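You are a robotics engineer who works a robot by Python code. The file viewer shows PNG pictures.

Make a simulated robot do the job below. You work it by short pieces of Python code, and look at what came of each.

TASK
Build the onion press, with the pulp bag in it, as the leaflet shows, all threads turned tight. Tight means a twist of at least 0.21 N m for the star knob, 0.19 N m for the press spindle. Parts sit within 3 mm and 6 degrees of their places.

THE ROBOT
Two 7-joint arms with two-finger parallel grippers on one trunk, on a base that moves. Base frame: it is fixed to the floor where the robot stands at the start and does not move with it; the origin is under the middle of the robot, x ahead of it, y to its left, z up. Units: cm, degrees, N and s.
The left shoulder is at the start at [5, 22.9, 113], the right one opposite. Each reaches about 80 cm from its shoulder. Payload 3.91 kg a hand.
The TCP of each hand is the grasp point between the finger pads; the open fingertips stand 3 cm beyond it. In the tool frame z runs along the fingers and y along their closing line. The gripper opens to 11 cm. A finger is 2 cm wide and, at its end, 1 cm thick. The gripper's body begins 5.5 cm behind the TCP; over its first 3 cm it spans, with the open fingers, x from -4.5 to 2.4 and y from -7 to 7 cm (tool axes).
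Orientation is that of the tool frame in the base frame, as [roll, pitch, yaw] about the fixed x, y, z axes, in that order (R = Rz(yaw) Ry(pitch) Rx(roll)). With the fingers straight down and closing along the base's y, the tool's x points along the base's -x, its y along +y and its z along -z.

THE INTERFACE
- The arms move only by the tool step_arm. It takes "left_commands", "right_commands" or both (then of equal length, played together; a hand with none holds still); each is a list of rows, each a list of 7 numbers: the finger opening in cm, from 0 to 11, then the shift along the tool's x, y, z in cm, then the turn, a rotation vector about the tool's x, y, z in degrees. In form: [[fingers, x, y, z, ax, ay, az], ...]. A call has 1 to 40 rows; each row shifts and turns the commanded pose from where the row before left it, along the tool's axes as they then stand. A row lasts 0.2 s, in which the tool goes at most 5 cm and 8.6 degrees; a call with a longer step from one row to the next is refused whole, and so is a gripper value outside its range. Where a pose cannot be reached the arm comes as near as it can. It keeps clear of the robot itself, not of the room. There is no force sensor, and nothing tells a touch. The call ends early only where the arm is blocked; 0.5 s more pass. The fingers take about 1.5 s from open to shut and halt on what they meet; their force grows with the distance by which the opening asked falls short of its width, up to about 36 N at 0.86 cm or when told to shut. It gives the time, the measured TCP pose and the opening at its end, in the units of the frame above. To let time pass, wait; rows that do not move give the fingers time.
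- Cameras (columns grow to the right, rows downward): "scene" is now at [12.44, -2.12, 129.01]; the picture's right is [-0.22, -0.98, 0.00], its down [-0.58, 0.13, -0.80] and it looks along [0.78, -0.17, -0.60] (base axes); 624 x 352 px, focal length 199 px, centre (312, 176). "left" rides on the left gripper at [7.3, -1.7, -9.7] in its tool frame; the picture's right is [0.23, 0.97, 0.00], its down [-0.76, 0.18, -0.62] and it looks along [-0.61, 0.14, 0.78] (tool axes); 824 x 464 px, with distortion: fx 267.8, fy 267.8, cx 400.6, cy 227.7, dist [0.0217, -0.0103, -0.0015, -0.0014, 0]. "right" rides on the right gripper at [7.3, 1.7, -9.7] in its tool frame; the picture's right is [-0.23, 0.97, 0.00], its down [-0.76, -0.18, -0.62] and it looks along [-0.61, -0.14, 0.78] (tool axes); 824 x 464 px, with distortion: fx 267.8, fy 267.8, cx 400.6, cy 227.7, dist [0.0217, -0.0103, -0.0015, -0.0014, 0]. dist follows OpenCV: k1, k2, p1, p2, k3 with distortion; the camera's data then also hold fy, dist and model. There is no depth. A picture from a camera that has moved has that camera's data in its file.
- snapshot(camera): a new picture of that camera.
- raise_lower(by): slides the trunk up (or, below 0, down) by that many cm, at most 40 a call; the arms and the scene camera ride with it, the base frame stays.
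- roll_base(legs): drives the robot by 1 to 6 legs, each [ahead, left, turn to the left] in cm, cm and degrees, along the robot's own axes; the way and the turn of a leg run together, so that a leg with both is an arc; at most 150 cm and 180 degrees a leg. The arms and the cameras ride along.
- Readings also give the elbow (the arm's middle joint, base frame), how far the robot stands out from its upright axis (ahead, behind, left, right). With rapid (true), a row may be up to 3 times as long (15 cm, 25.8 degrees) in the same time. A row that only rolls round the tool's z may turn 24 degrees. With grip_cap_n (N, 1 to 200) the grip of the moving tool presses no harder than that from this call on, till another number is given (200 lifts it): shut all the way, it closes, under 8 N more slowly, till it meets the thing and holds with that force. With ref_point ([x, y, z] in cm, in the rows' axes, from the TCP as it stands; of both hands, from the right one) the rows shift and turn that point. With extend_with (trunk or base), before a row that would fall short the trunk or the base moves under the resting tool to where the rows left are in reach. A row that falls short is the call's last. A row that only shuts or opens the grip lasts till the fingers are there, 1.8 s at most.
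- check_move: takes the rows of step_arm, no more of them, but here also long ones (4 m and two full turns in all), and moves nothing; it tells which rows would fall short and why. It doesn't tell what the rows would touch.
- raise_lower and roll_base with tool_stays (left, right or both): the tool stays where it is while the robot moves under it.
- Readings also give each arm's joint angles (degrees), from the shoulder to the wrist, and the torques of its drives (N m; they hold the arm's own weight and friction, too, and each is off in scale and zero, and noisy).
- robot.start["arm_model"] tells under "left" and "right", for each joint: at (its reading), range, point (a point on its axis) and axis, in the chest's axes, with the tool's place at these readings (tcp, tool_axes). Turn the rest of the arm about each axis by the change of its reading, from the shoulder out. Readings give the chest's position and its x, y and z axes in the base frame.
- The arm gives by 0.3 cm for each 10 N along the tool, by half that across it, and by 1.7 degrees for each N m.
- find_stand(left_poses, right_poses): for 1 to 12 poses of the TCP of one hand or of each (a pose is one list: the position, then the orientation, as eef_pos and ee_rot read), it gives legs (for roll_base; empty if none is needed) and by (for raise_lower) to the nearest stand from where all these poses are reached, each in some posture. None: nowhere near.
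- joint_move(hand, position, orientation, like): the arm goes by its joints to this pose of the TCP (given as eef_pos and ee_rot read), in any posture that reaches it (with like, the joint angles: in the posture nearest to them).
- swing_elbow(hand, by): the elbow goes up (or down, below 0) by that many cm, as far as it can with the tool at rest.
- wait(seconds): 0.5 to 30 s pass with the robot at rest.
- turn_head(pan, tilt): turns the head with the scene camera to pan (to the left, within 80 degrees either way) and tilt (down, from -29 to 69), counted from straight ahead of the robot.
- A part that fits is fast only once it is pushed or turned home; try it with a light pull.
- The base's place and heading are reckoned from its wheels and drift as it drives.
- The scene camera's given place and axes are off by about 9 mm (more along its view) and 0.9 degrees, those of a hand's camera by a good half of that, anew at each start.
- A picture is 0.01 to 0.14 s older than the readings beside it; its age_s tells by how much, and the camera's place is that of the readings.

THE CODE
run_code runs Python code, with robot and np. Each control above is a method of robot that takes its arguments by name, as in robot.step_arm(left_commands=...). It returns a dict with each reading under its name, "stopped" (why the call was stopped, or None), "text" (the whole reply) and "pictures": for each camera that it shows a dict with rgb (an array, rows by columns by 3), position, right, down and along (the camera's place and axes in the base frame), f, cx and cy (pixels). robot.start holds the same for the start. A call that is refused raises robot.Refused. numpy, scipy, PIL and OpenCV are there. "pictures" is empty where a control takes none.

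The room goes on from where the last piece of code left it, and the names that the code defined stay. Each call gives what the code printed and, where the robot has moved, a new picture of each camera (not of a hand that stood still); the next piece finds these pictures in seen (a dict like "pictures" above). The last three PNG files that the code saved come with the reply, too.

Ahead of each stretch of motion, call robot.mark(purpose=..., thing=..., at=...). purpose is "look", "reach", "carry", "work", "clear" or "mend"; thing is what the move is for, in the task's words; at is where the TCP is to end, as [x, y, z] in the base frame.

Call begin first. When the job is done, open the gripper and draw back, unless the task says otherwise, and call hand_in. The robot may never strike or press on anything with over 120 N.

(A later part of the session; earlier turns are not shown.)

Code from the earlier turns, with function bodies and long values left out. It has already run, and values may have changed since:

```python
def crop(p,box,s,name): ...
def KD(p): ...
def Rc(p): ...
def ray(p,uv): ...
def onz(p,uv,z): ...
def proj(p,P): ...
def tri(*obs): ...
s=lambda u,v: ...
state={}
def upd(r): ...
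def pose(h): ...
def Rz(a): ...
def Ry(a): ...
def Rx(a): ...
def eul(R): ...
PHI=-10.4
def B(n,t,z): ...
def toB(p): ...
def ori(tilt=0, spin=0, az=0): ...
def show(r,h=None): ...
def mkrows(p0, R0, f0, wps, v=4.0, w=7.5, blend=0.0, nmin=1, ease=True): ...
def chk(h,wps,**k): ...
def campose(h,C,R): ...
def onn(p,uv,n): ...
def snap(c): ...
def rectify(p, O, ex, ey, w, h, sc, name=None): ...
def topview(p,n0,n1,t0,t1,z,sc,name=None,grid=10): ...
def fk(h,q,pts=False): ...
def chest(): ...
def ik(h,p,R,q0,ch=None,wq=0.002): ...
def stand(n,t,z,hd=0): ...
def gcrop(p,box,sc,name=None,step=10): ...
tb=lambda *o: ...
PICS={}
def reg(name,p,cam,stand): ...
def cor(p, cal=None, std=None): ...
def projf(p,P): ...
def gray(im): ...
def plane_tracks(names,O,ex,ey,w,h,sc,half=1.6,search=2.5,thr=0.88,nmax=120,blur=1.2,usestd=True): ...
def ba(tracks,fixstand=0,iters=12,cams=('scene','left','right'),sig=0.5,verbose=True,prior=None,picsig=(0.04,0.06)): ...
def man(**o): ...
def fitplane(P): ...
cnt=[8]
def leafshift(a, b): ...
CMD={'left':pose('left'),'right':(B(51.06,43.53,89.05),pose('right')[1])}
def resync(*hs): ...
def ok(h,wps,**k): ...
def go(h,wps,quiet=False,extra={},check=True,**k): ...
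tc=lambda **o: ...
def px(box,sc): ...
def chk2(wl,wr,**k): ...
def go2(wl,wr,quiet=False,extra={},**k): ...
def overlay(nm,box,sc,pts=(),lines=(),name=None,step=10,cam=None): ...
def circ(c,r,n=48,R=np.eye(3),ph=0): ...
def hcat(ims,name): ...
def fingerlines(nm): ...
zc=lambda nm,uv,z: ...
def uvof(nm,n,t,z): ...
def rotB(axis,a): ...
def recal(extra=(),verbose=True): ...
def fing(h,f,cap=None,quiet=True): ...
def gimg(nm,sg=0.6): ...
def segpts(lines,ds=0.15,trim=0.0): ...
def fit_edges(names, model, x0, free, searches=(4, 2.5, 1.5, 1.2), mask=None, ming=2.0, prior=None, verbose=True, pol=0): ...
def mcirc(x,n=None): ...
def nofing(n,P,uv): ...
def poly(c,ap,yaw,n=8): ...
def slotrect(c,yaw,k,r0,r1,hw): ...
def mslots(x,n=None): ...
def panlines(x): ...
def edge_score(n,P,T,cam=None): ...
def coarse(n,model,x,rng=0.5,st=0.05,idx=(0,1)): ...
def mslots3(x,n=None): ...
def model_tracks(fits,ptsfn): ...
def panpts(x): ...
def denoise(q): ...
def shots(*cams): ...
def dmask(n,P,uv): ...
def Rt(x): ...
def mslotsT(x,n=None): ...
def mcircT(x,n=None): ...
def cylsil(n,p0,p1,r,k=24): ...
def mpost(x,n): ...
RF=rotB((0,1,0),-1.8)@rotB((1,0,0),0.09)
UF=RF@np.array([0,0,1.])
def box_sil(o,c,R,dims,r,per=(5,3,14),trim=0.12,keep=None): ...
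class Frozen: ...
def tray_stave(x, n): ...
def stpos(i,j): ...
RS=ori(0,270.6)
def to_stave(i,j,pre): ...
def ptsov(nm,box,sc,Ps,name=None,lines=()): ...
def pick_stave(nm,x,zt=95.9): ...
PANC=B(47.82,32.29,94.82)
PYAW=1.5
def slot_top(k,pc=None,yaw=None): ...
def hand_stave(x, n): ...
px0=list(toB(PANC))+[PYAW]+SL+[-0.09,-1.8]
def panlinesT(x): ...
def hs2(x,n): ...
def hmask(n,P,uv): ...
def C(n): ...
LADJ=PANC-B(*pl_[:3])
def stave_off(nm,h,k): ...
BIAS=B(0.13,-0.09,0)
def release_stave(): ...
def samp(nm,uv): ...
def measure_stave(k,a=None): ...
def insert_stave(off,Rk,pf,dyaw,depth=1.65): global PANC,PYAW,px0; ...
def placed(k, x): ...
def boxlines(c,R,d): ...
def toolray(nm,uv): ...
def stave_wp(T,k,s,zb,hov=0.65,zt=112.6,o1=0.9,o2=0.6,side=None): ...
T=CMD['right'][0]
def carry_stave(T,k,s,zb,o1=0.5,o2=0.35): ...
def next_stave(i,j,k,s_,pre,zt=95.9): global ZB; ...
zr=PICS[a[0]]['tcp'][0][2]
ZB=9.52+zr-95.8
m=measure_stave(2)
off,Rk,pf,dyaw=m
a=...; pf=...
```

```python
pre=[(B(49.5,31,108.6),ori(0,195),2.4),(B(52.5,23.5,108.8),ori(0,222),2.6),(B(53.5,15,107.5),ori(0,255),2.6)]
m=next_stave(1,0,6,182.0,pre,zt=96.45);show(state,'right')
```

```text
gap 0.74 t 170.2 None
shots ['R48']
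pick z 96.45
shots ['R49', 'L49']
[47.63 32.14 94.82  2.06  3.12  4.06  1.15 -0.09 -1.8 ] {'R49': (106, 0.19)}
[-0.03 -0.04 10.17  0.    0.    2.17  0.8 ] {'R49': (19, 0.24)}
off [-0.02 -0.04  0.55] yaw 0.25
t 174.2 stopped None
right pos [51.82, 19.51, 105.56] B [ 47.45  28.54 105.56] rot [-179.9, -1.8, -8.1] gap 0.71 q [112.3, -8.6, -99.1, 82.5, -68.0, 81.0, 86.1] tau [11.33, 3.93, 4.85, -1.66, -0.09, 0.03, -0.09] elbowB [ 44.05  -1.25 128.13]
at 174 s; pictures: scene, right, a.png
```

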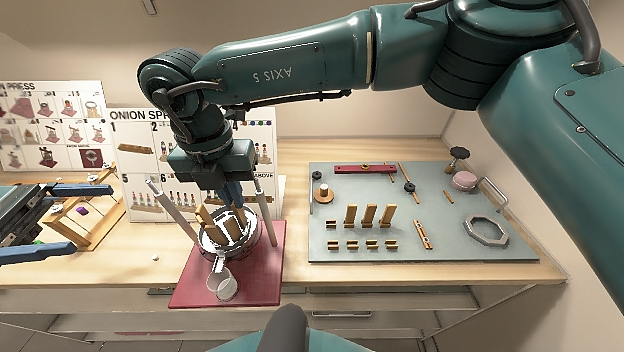

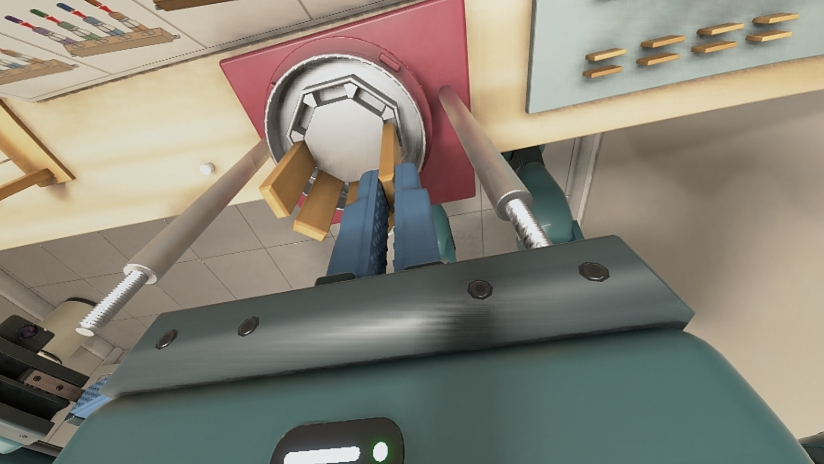

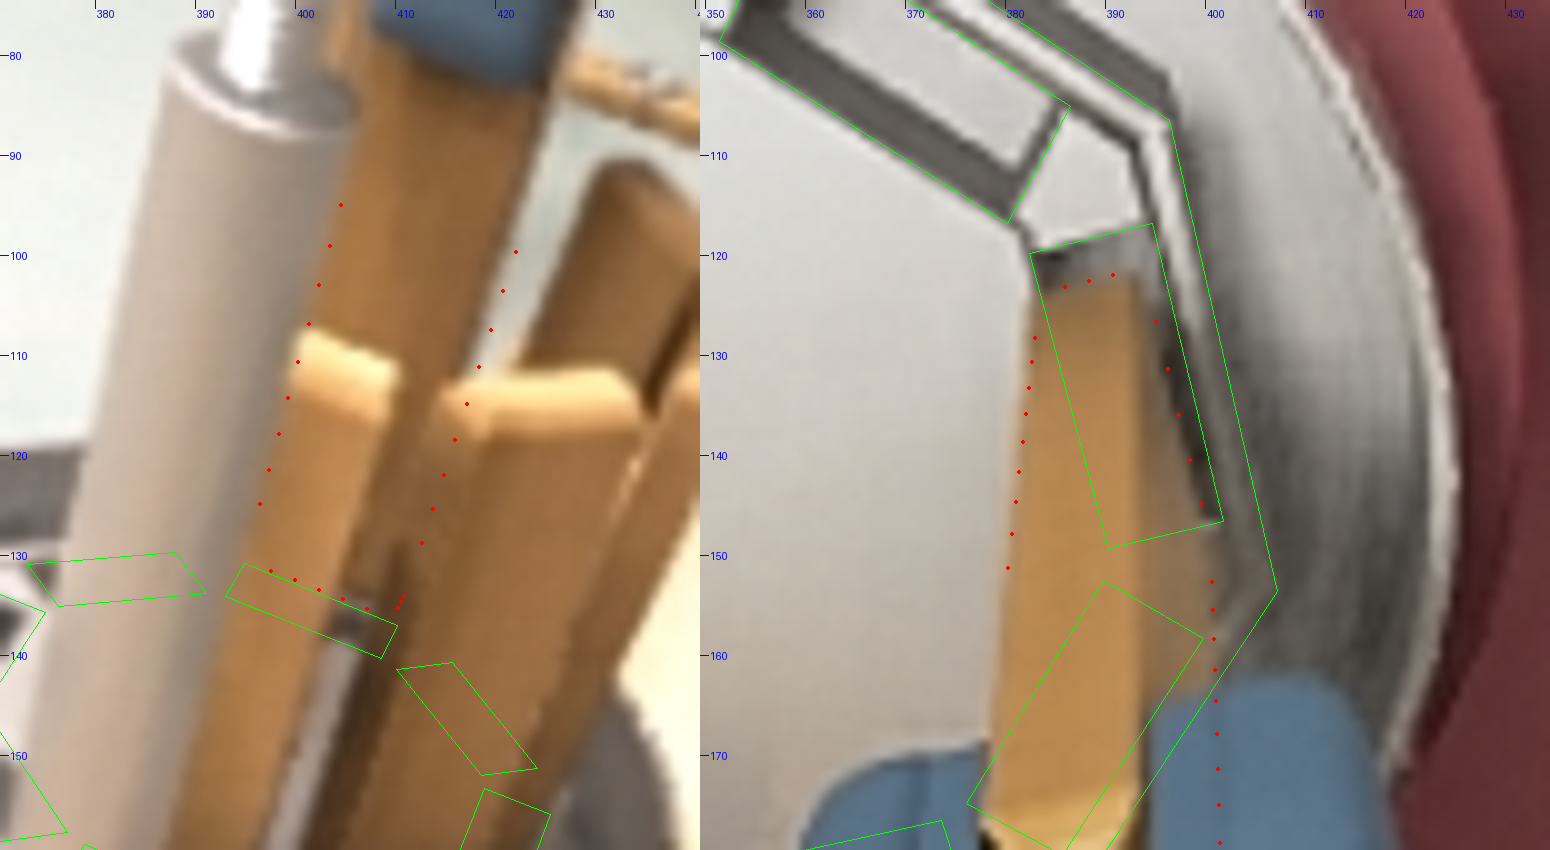

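```python
import inspect
robot.mark(purpose="carry",thing="stave",at=list(slot_top(6)+UF*(ZB-0.9)))
okk=insert_stave(*m,depth=0.88)
print(okk,toB(pose('right')[0]))
a=shots('right','left')
u,v=projf(C(a[1]),slot_top(6))[0].astype(int)
gcrop(PICS[a[0]],(300,60,500,230),5,'a.png');gcrop(PICS[a[1]],(u-90,v-140,u+90,v+40),5,'b.png')
```

```text
entry err [ 0.2  -0.15 -0.13] hover z err -0.08
seat err [ 0.24 -0.18 -0.07] depth 0.86 [11.2, 2.66, 4.86, -1.83, -0.25, -0.11, -0.04]
True [ 47.79  28.49 104.13]
shots ['R50', 'L50']
at 176 s; pictures: scene, right, a.png, b.png
```

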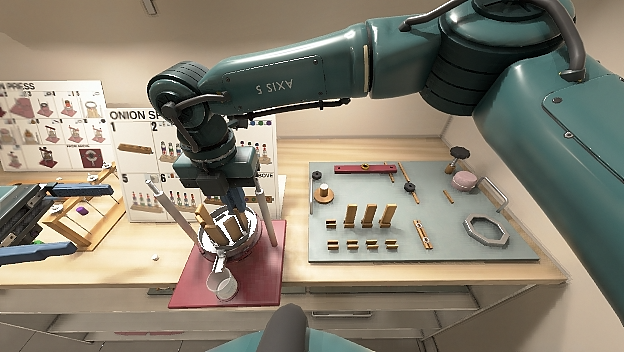

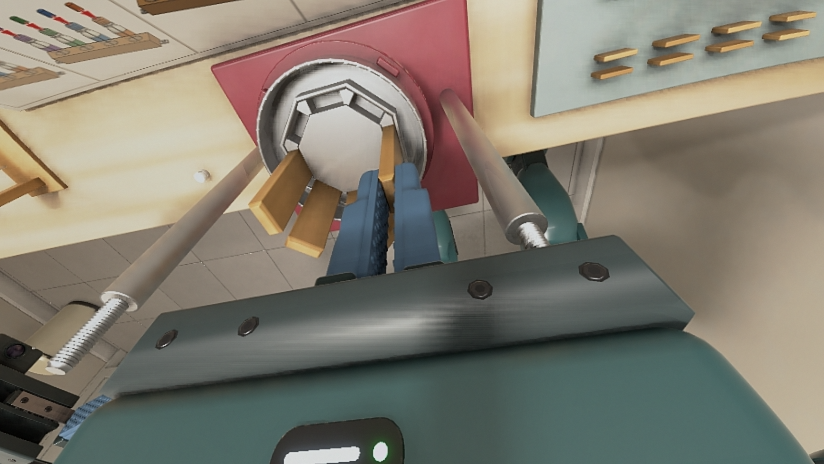

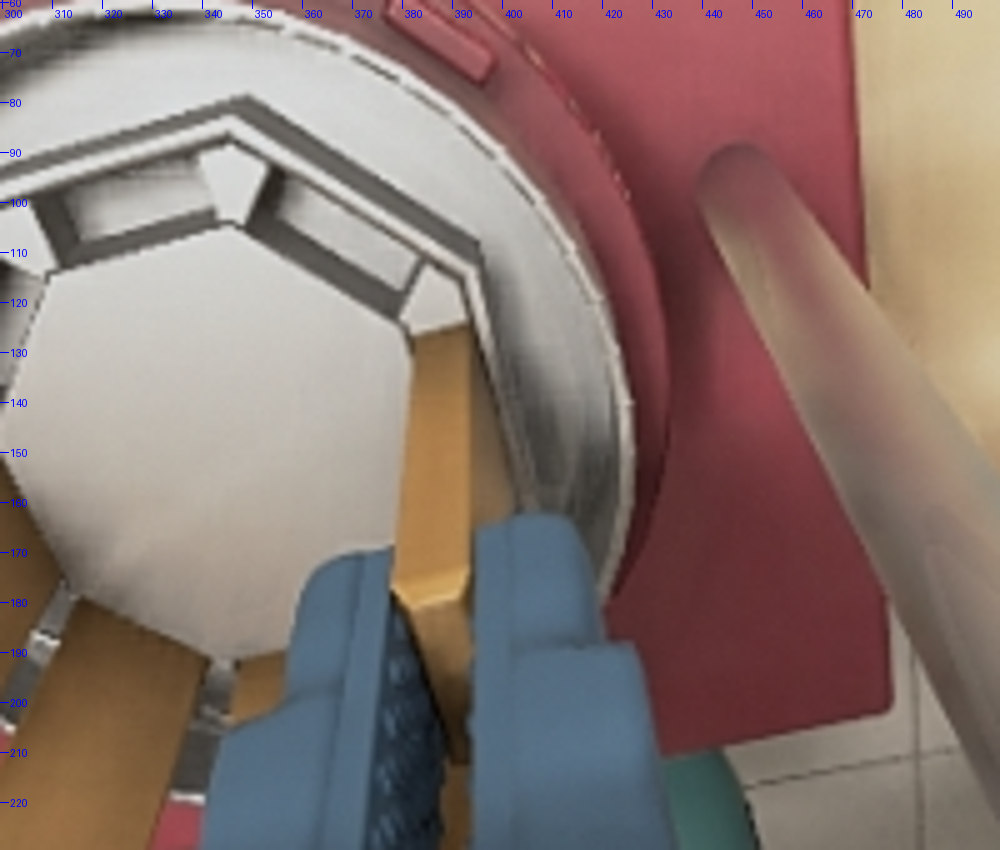

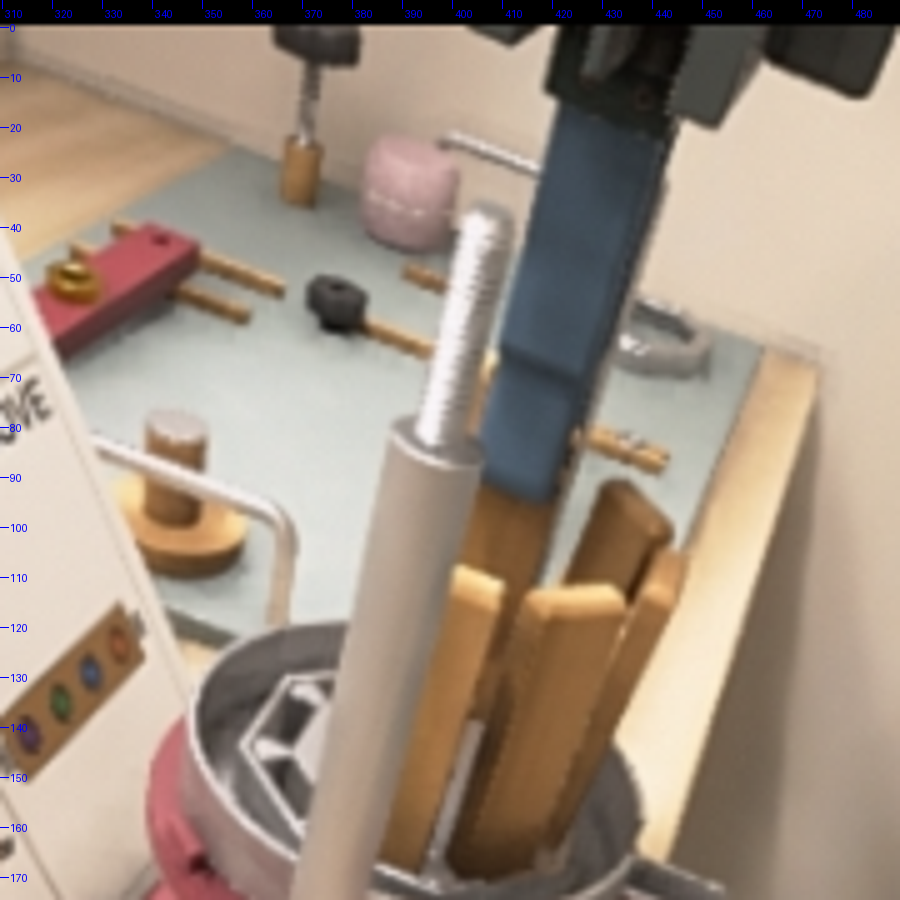

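```python
p,R=CMD['right'];robot.mark(purpose="clear",thing="stave",at=list(p+UF*4))
fing('right',1.9)
pre=[(p+UF*2.5,R,1.9),(B(50,27,108.6),ori(0,195),2.4),(B(52.5,22,108.8),ori(0,222),2.6),(B(53.5,15,107.5),ori(0,255),2.6)]
m=next_stave(1,1,7,227,pre)
```

```text
gap 1.9 t 176.6 None
gap 0.67 t 181.9 None
shots ['R51']
pick z 95.9
shots ['R52', 'L52']
[47.82 32.2  94.82  2.09  3.12  4.06  1.15 -0.09 -1.8 ] {'R52': (103, 0.22)}
[0.17 0.04 9.62 0.   0.   2.17 0.8 ] {'R52': (20, 0.22)}
off [0.12 0.15 0.49] yaw -0.2
at 185 s; pictures: scene, right, a.png
```

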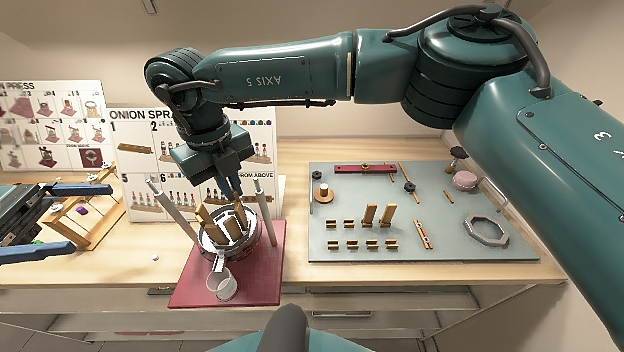

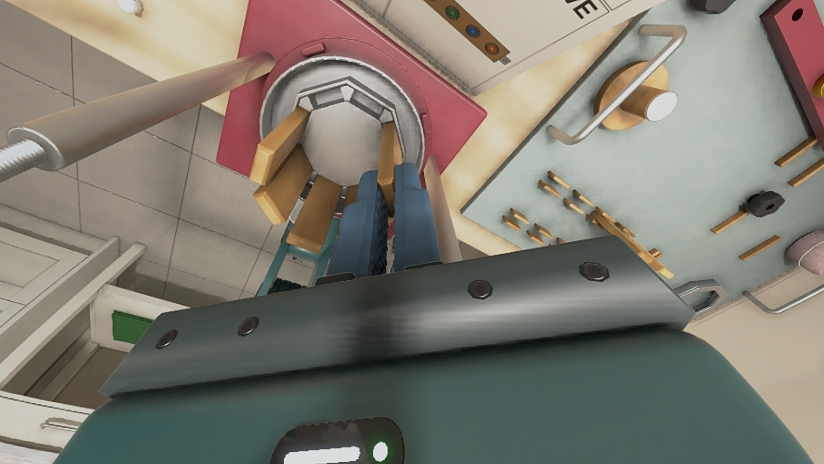

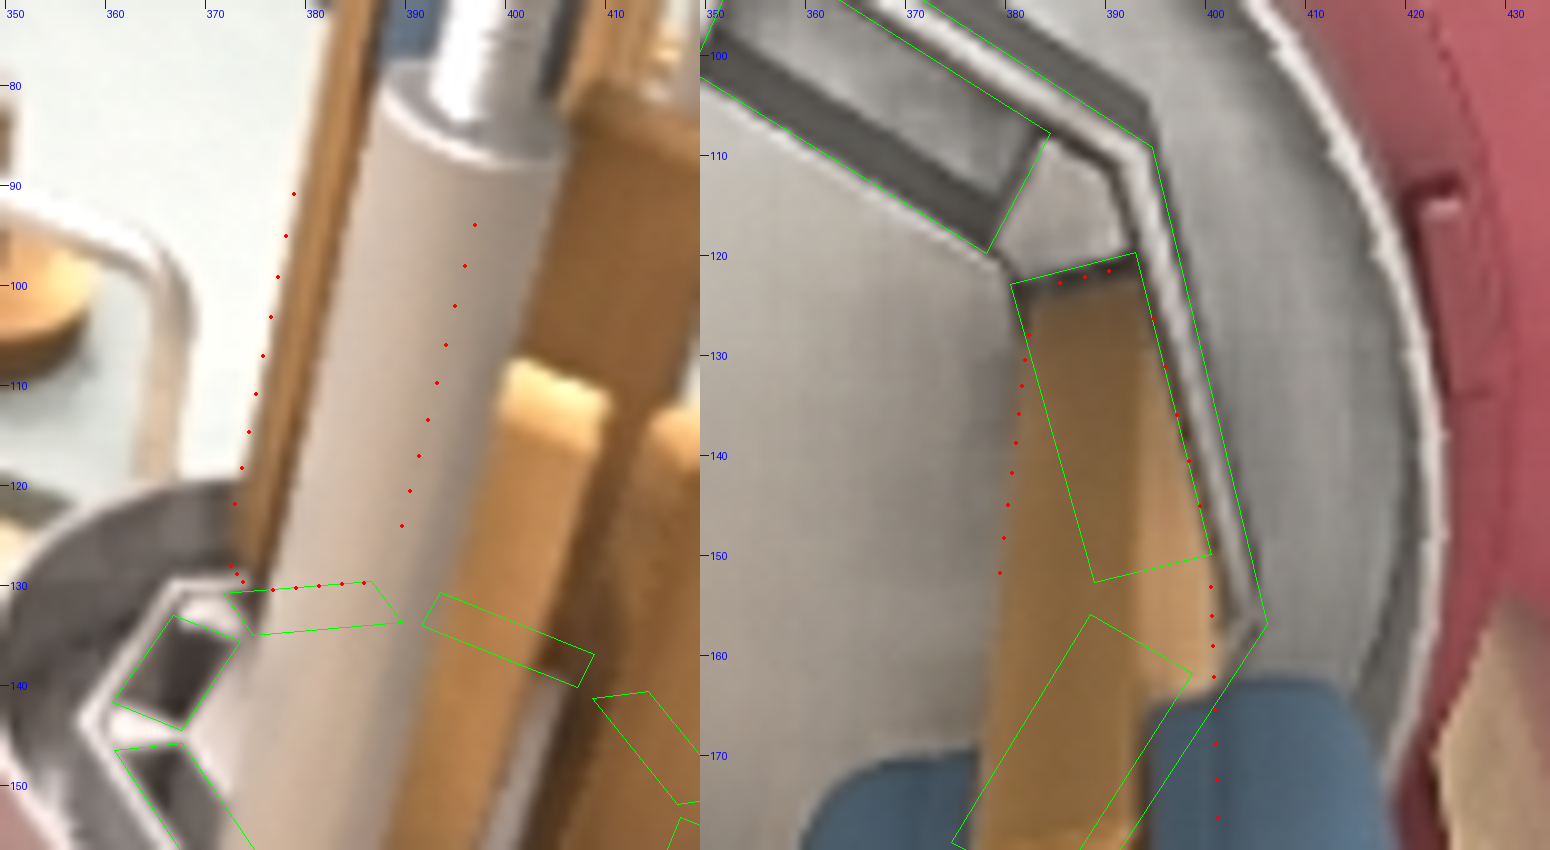

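```python
gcrop(PICS['R52'],(370,105,410,145),24,'a.png')
im=PICS['R52']['rgb'].astype(int)
for u in (385,387,389): print(u,[tuple(im[v,u]) for v in range(118,128)])
```

```text
385 [(np.int64(156), np.int64(149), np.int64(142)), (np.int64(154), np.int64(148), np.int64(142)), (np.int64(155), np.int64(149), np.int64(144)), (np.int64(134), np.int64(129), np.int64(124)), (np.int64(77), np.int64(73), np.int64(67)), (np.int64(71), np.int64(65), np.int64(58)), (np.int64(82), np.int64(71), np.int64(59)), (np.int64(99), np.int64(82), np.int64(63)), (np.int64(105), np.int64(83), np.int64(58)), (np.int64(109), np.int64(85), np.int64(58))]
387 [(np.int64(153), np.int64(147), np.int64(140)), (np.int64(154), np.int64(148), np.int64(141)), (np.int64(155), np.int64(150), np.int64(143)), (np.int64(114), np.int64(109), np.int64(103)), (np.int64(57), np.int64(52), np.int64(45)), (np.int64(68), np.int64(60), np.int64(50)), (np.int64(90), np.int64(76), np.int64(61)), (np.int64(100), np.int64(80), np.int64(59)), (np.int64(105), np.int64(82), np.int64(57)), (np.int64(109), np.int64(85), np.int64(57))]
389 [(np.int64(172), np.int64(166), np.int64(158)), (np.int64(177), np.int64(171), np.int64(163)), (np.int64(160), np.int64(155), np.int64(149)), (np.int64(68), np.int64(63), np.int64(58)), (np.int64(71), np.int64(64), np.int64(58)), (np.int64(85), np.int64(73), np.int64(61)), (np.int64(104), np.int64(85), np.int64(67)), (np.int64(106), np.int64(83), np.int64(60)), (np.int64(107), np.int64(83), np.int64(57)), (np.int64(109), np.int64(83), np.int64(56))]
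at 185 s; pictures: a.png
```

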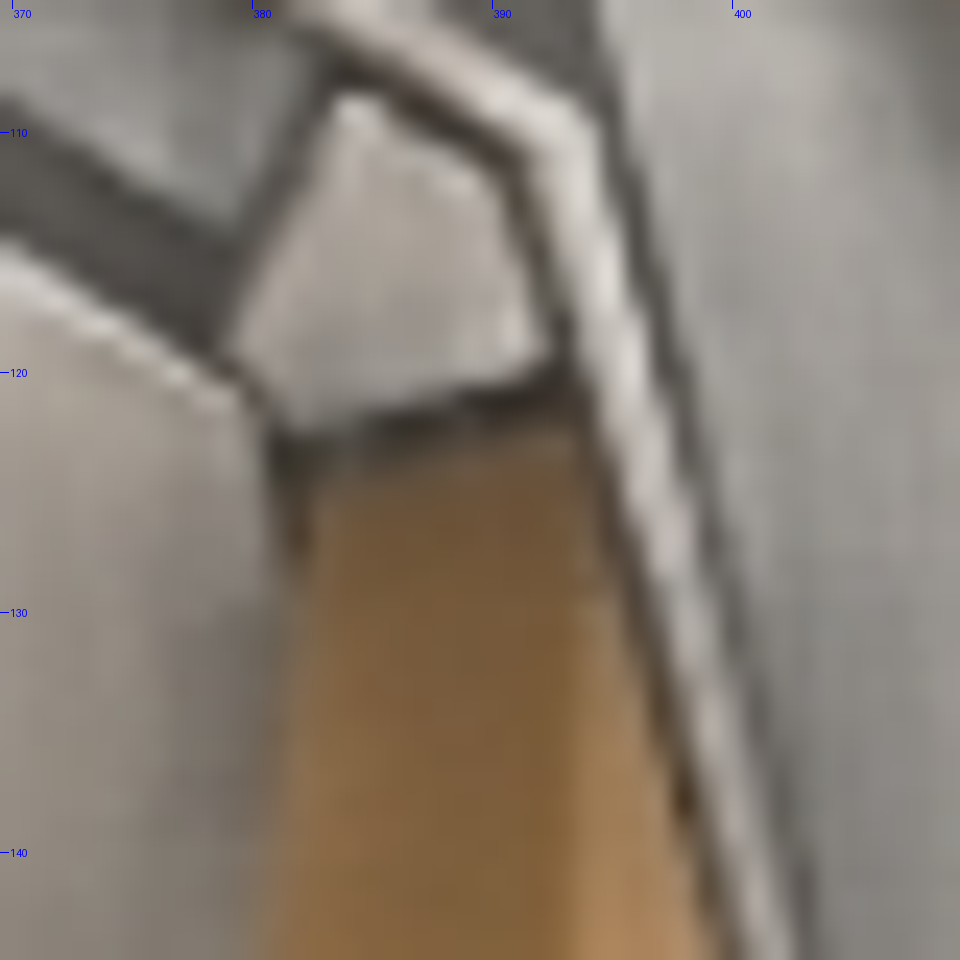

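```python
print(m[1].T@PICS['R52']['tcp'][1][:,0])
m=(np.array([0.12,0.08,0.49]),)+m[1:]
okk=insert_stave(*m,depth=1.55);print(okk)
a=shots('right','left');gcrop(PICS[a[0]],(300,60,500,230),5,'a.png')
```

```text
[ 0.  1. -0.]
entry err [ 0.24  0.02 -0.2 ] hover z err -0.14
seat err [ 0.1  -0.1  -0.04] depth 1.43 [10.68, 2.08, 4.07, -0.35, 0.29, -0.1, -0.01]
True
shots ['R53', 'L53']
at 188 s; pictures: scene, right, a.png
```

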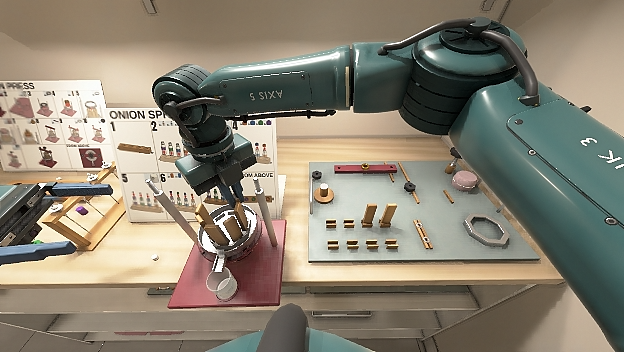

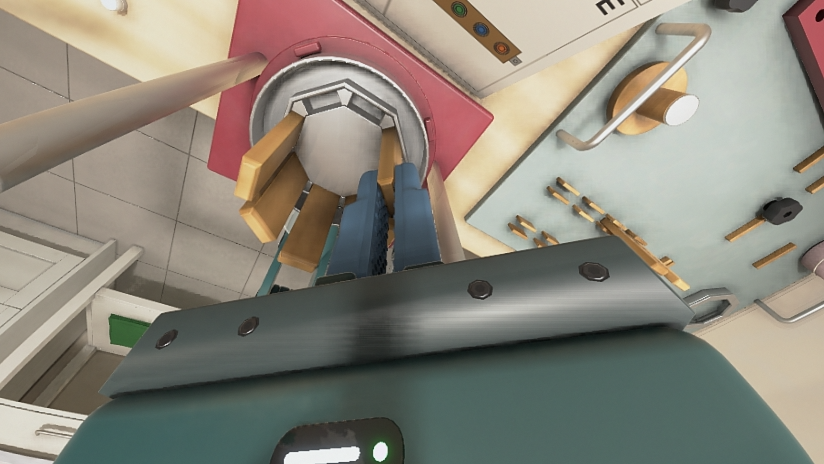

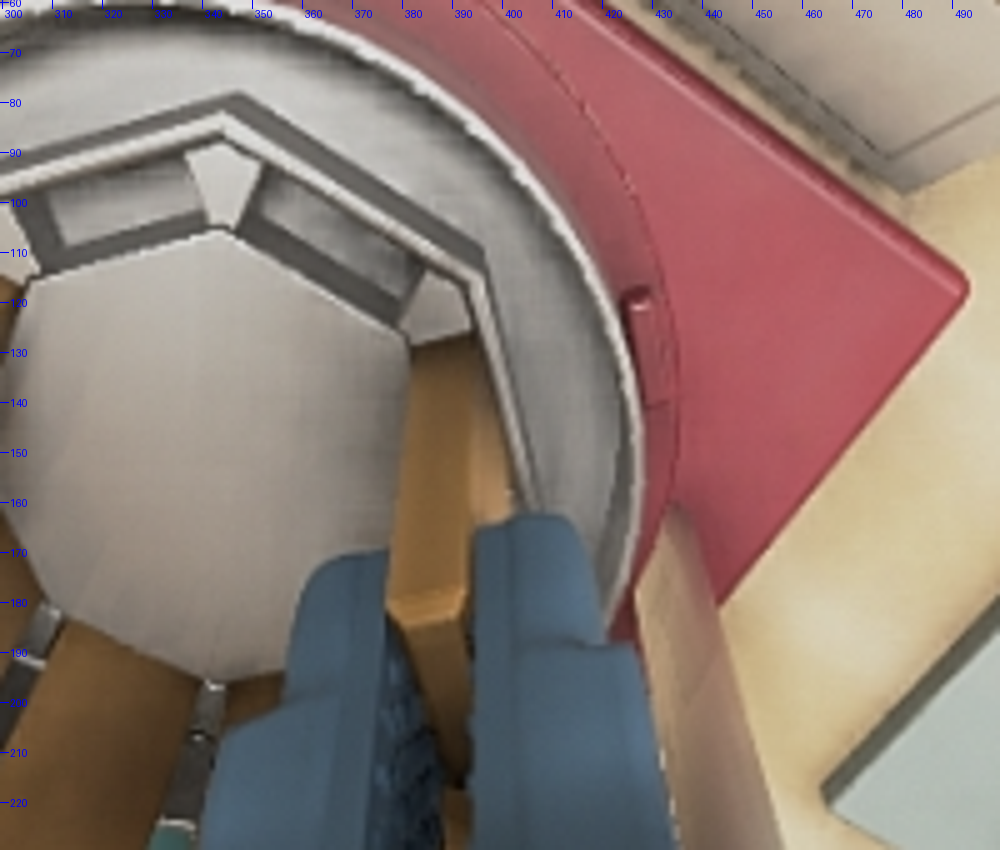

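```python
pre=release_stave()
m=next_stave(1,2,0,272,pre)
```

```text
gap 1.91 t 189.2 None
gap 0.69 t 194.1 None
shots ['R54']
pick z 95.84
shots ['R55', 'L55']
[47.76 32.28 94.82  1.96  3.12  4.06  1.15 -0.09 -1.8 ] {'R55': (84, 0.22)}
[0.16 0.01 9.56 0.   0.   2.17 0.8 ] {'R55': (17, 0.35)}
off [0.16 0.06 0.67] yaw -0.03
at 198 s; pictures: scene, right, a.png
```

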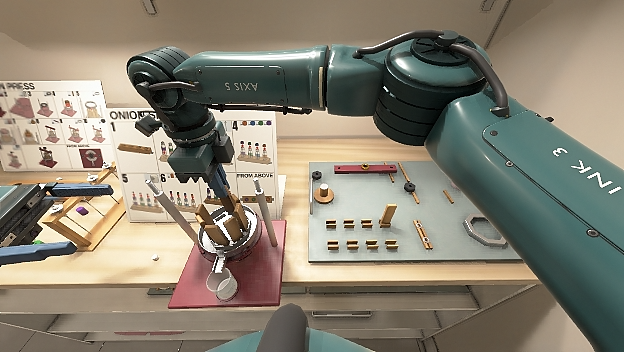

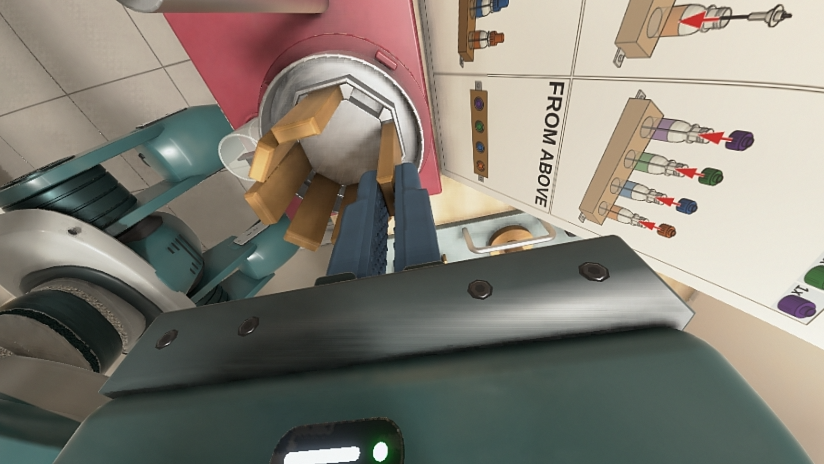

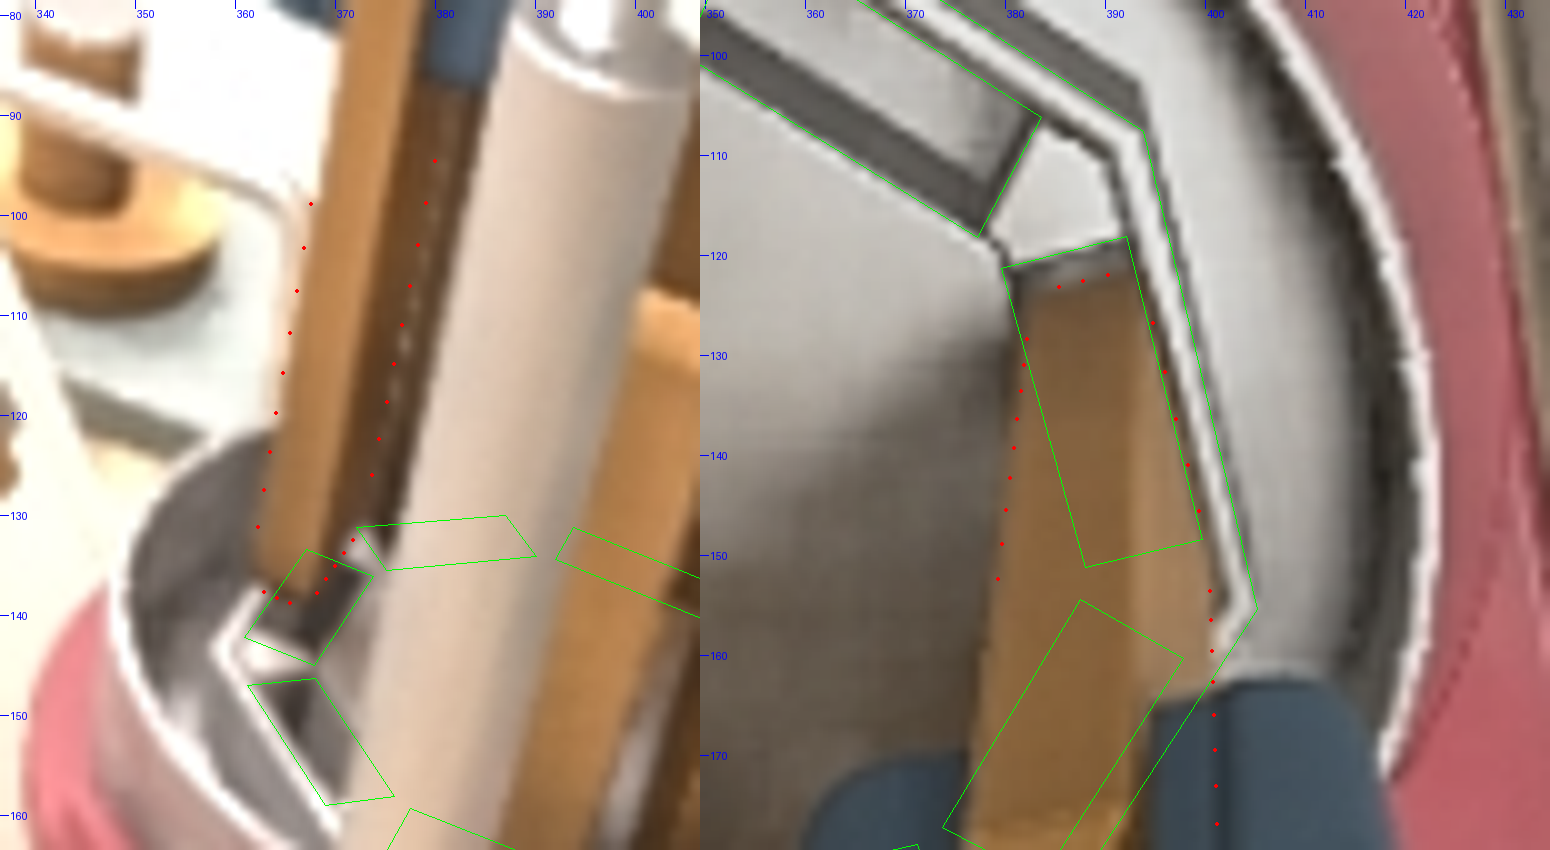

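```python
m=(np.array([0.15,0.03,0.67]),)+m[1:]
okk=insert_stave(*m,depth=1.55);print(okk)
a=shots('right','left');gcrop(PICS[a[0]],(300,60,500,230),5,'a.png')
print(state['right_joint angles'] if 'right_joint angles' in state else [k for k in state])
```

```text
entry err [ 0.31 -0.11 -0.19] hover z err 0.03
seat err [ 0.15 -0.08  0.29] depth 1.28 [9.22, 1.83, 3.03, -0.32, -0.06, -0.33, 0.02]
True
shots ['R56', 'L56']
[103.0, -16.2, -95.8, 66.5, -76.6, 86.2, -9.7]
at 200 s; pictures: scene, right, a.png
```

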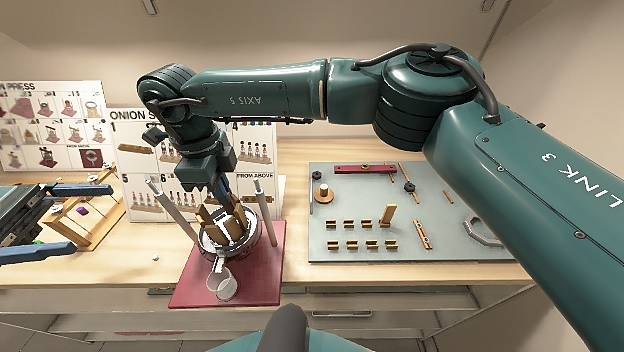

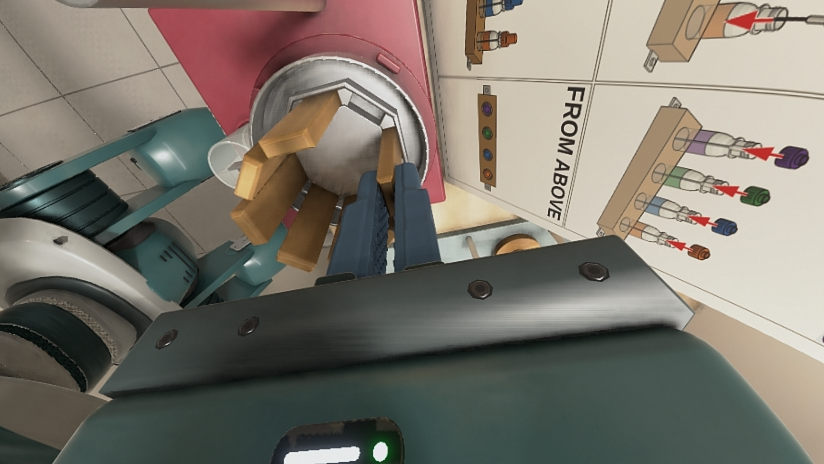

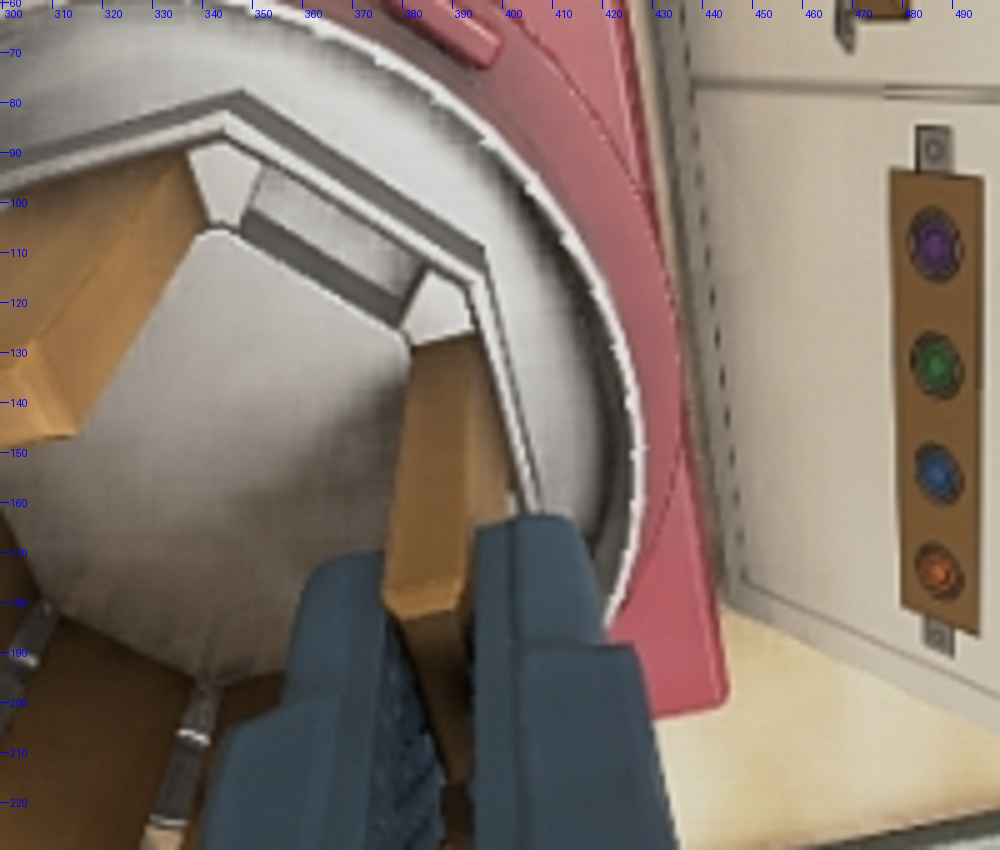

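```python
pre=release_stave()
m=next_stave(1,3,1,317,pre)
print(state['right_joint angles'])
```

```text
gap 1.9 t 201.5 None
gap 0.7 t 205.9 None
shots ['R57']
pick z 95.88
shots ['R58', 'L58']
[47.67 32.16 94.82  1.83  3.12  4.06  1.15 -0.09 -1.8 ] {'R58': (80, 0.22)}
[0.44 0.05 9.6  0.   0.   2.17 0.8 ] {'R58': (14, 0.19)}
off [0.17 0.33 0.71] yaw 0.26
[103.6, -21.0, -92.5, 60.7, -77.1, 89.2, -55.0]
at 210 s; pictures: scene, right, a.png
```

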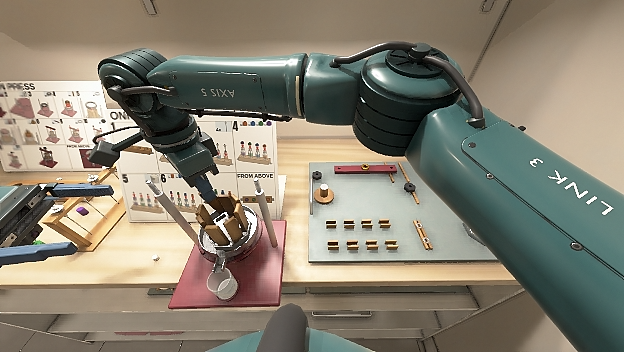

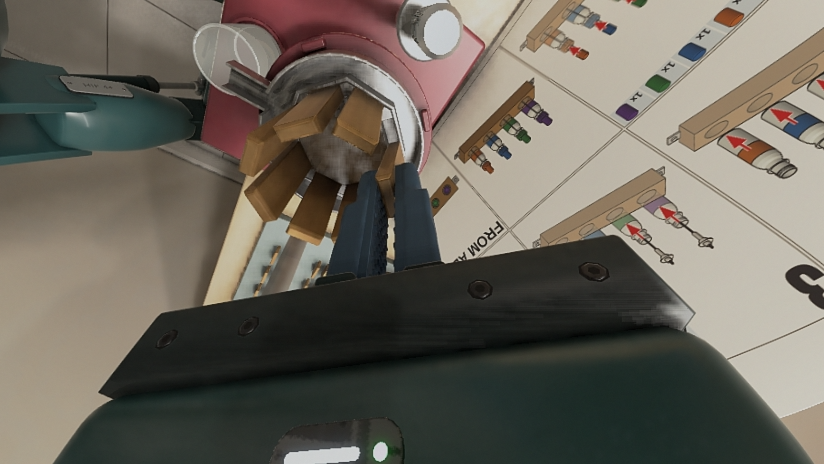

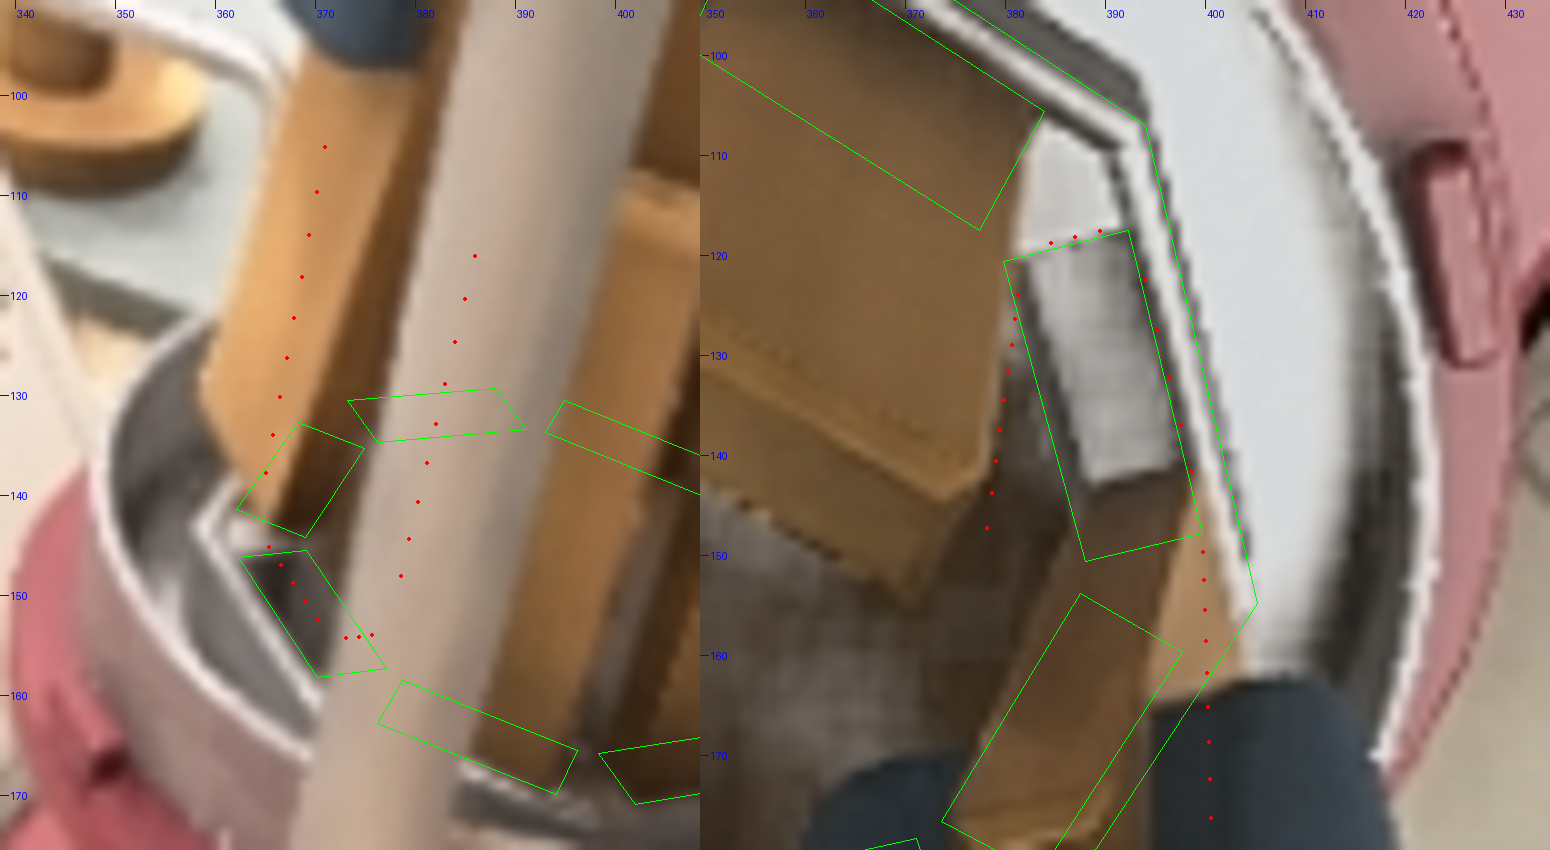

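```python
gcrop(PICS['R58'],(320,80,440,230),7,'a.png');gcrop(PICS['L58'],(330,40,460,190),7,'b.png');gcrop(PICS['R57'],(320,80,460,260),6,'c.png')
```

```text
at 210 s; pictures: a.png, b.png, c.png
```

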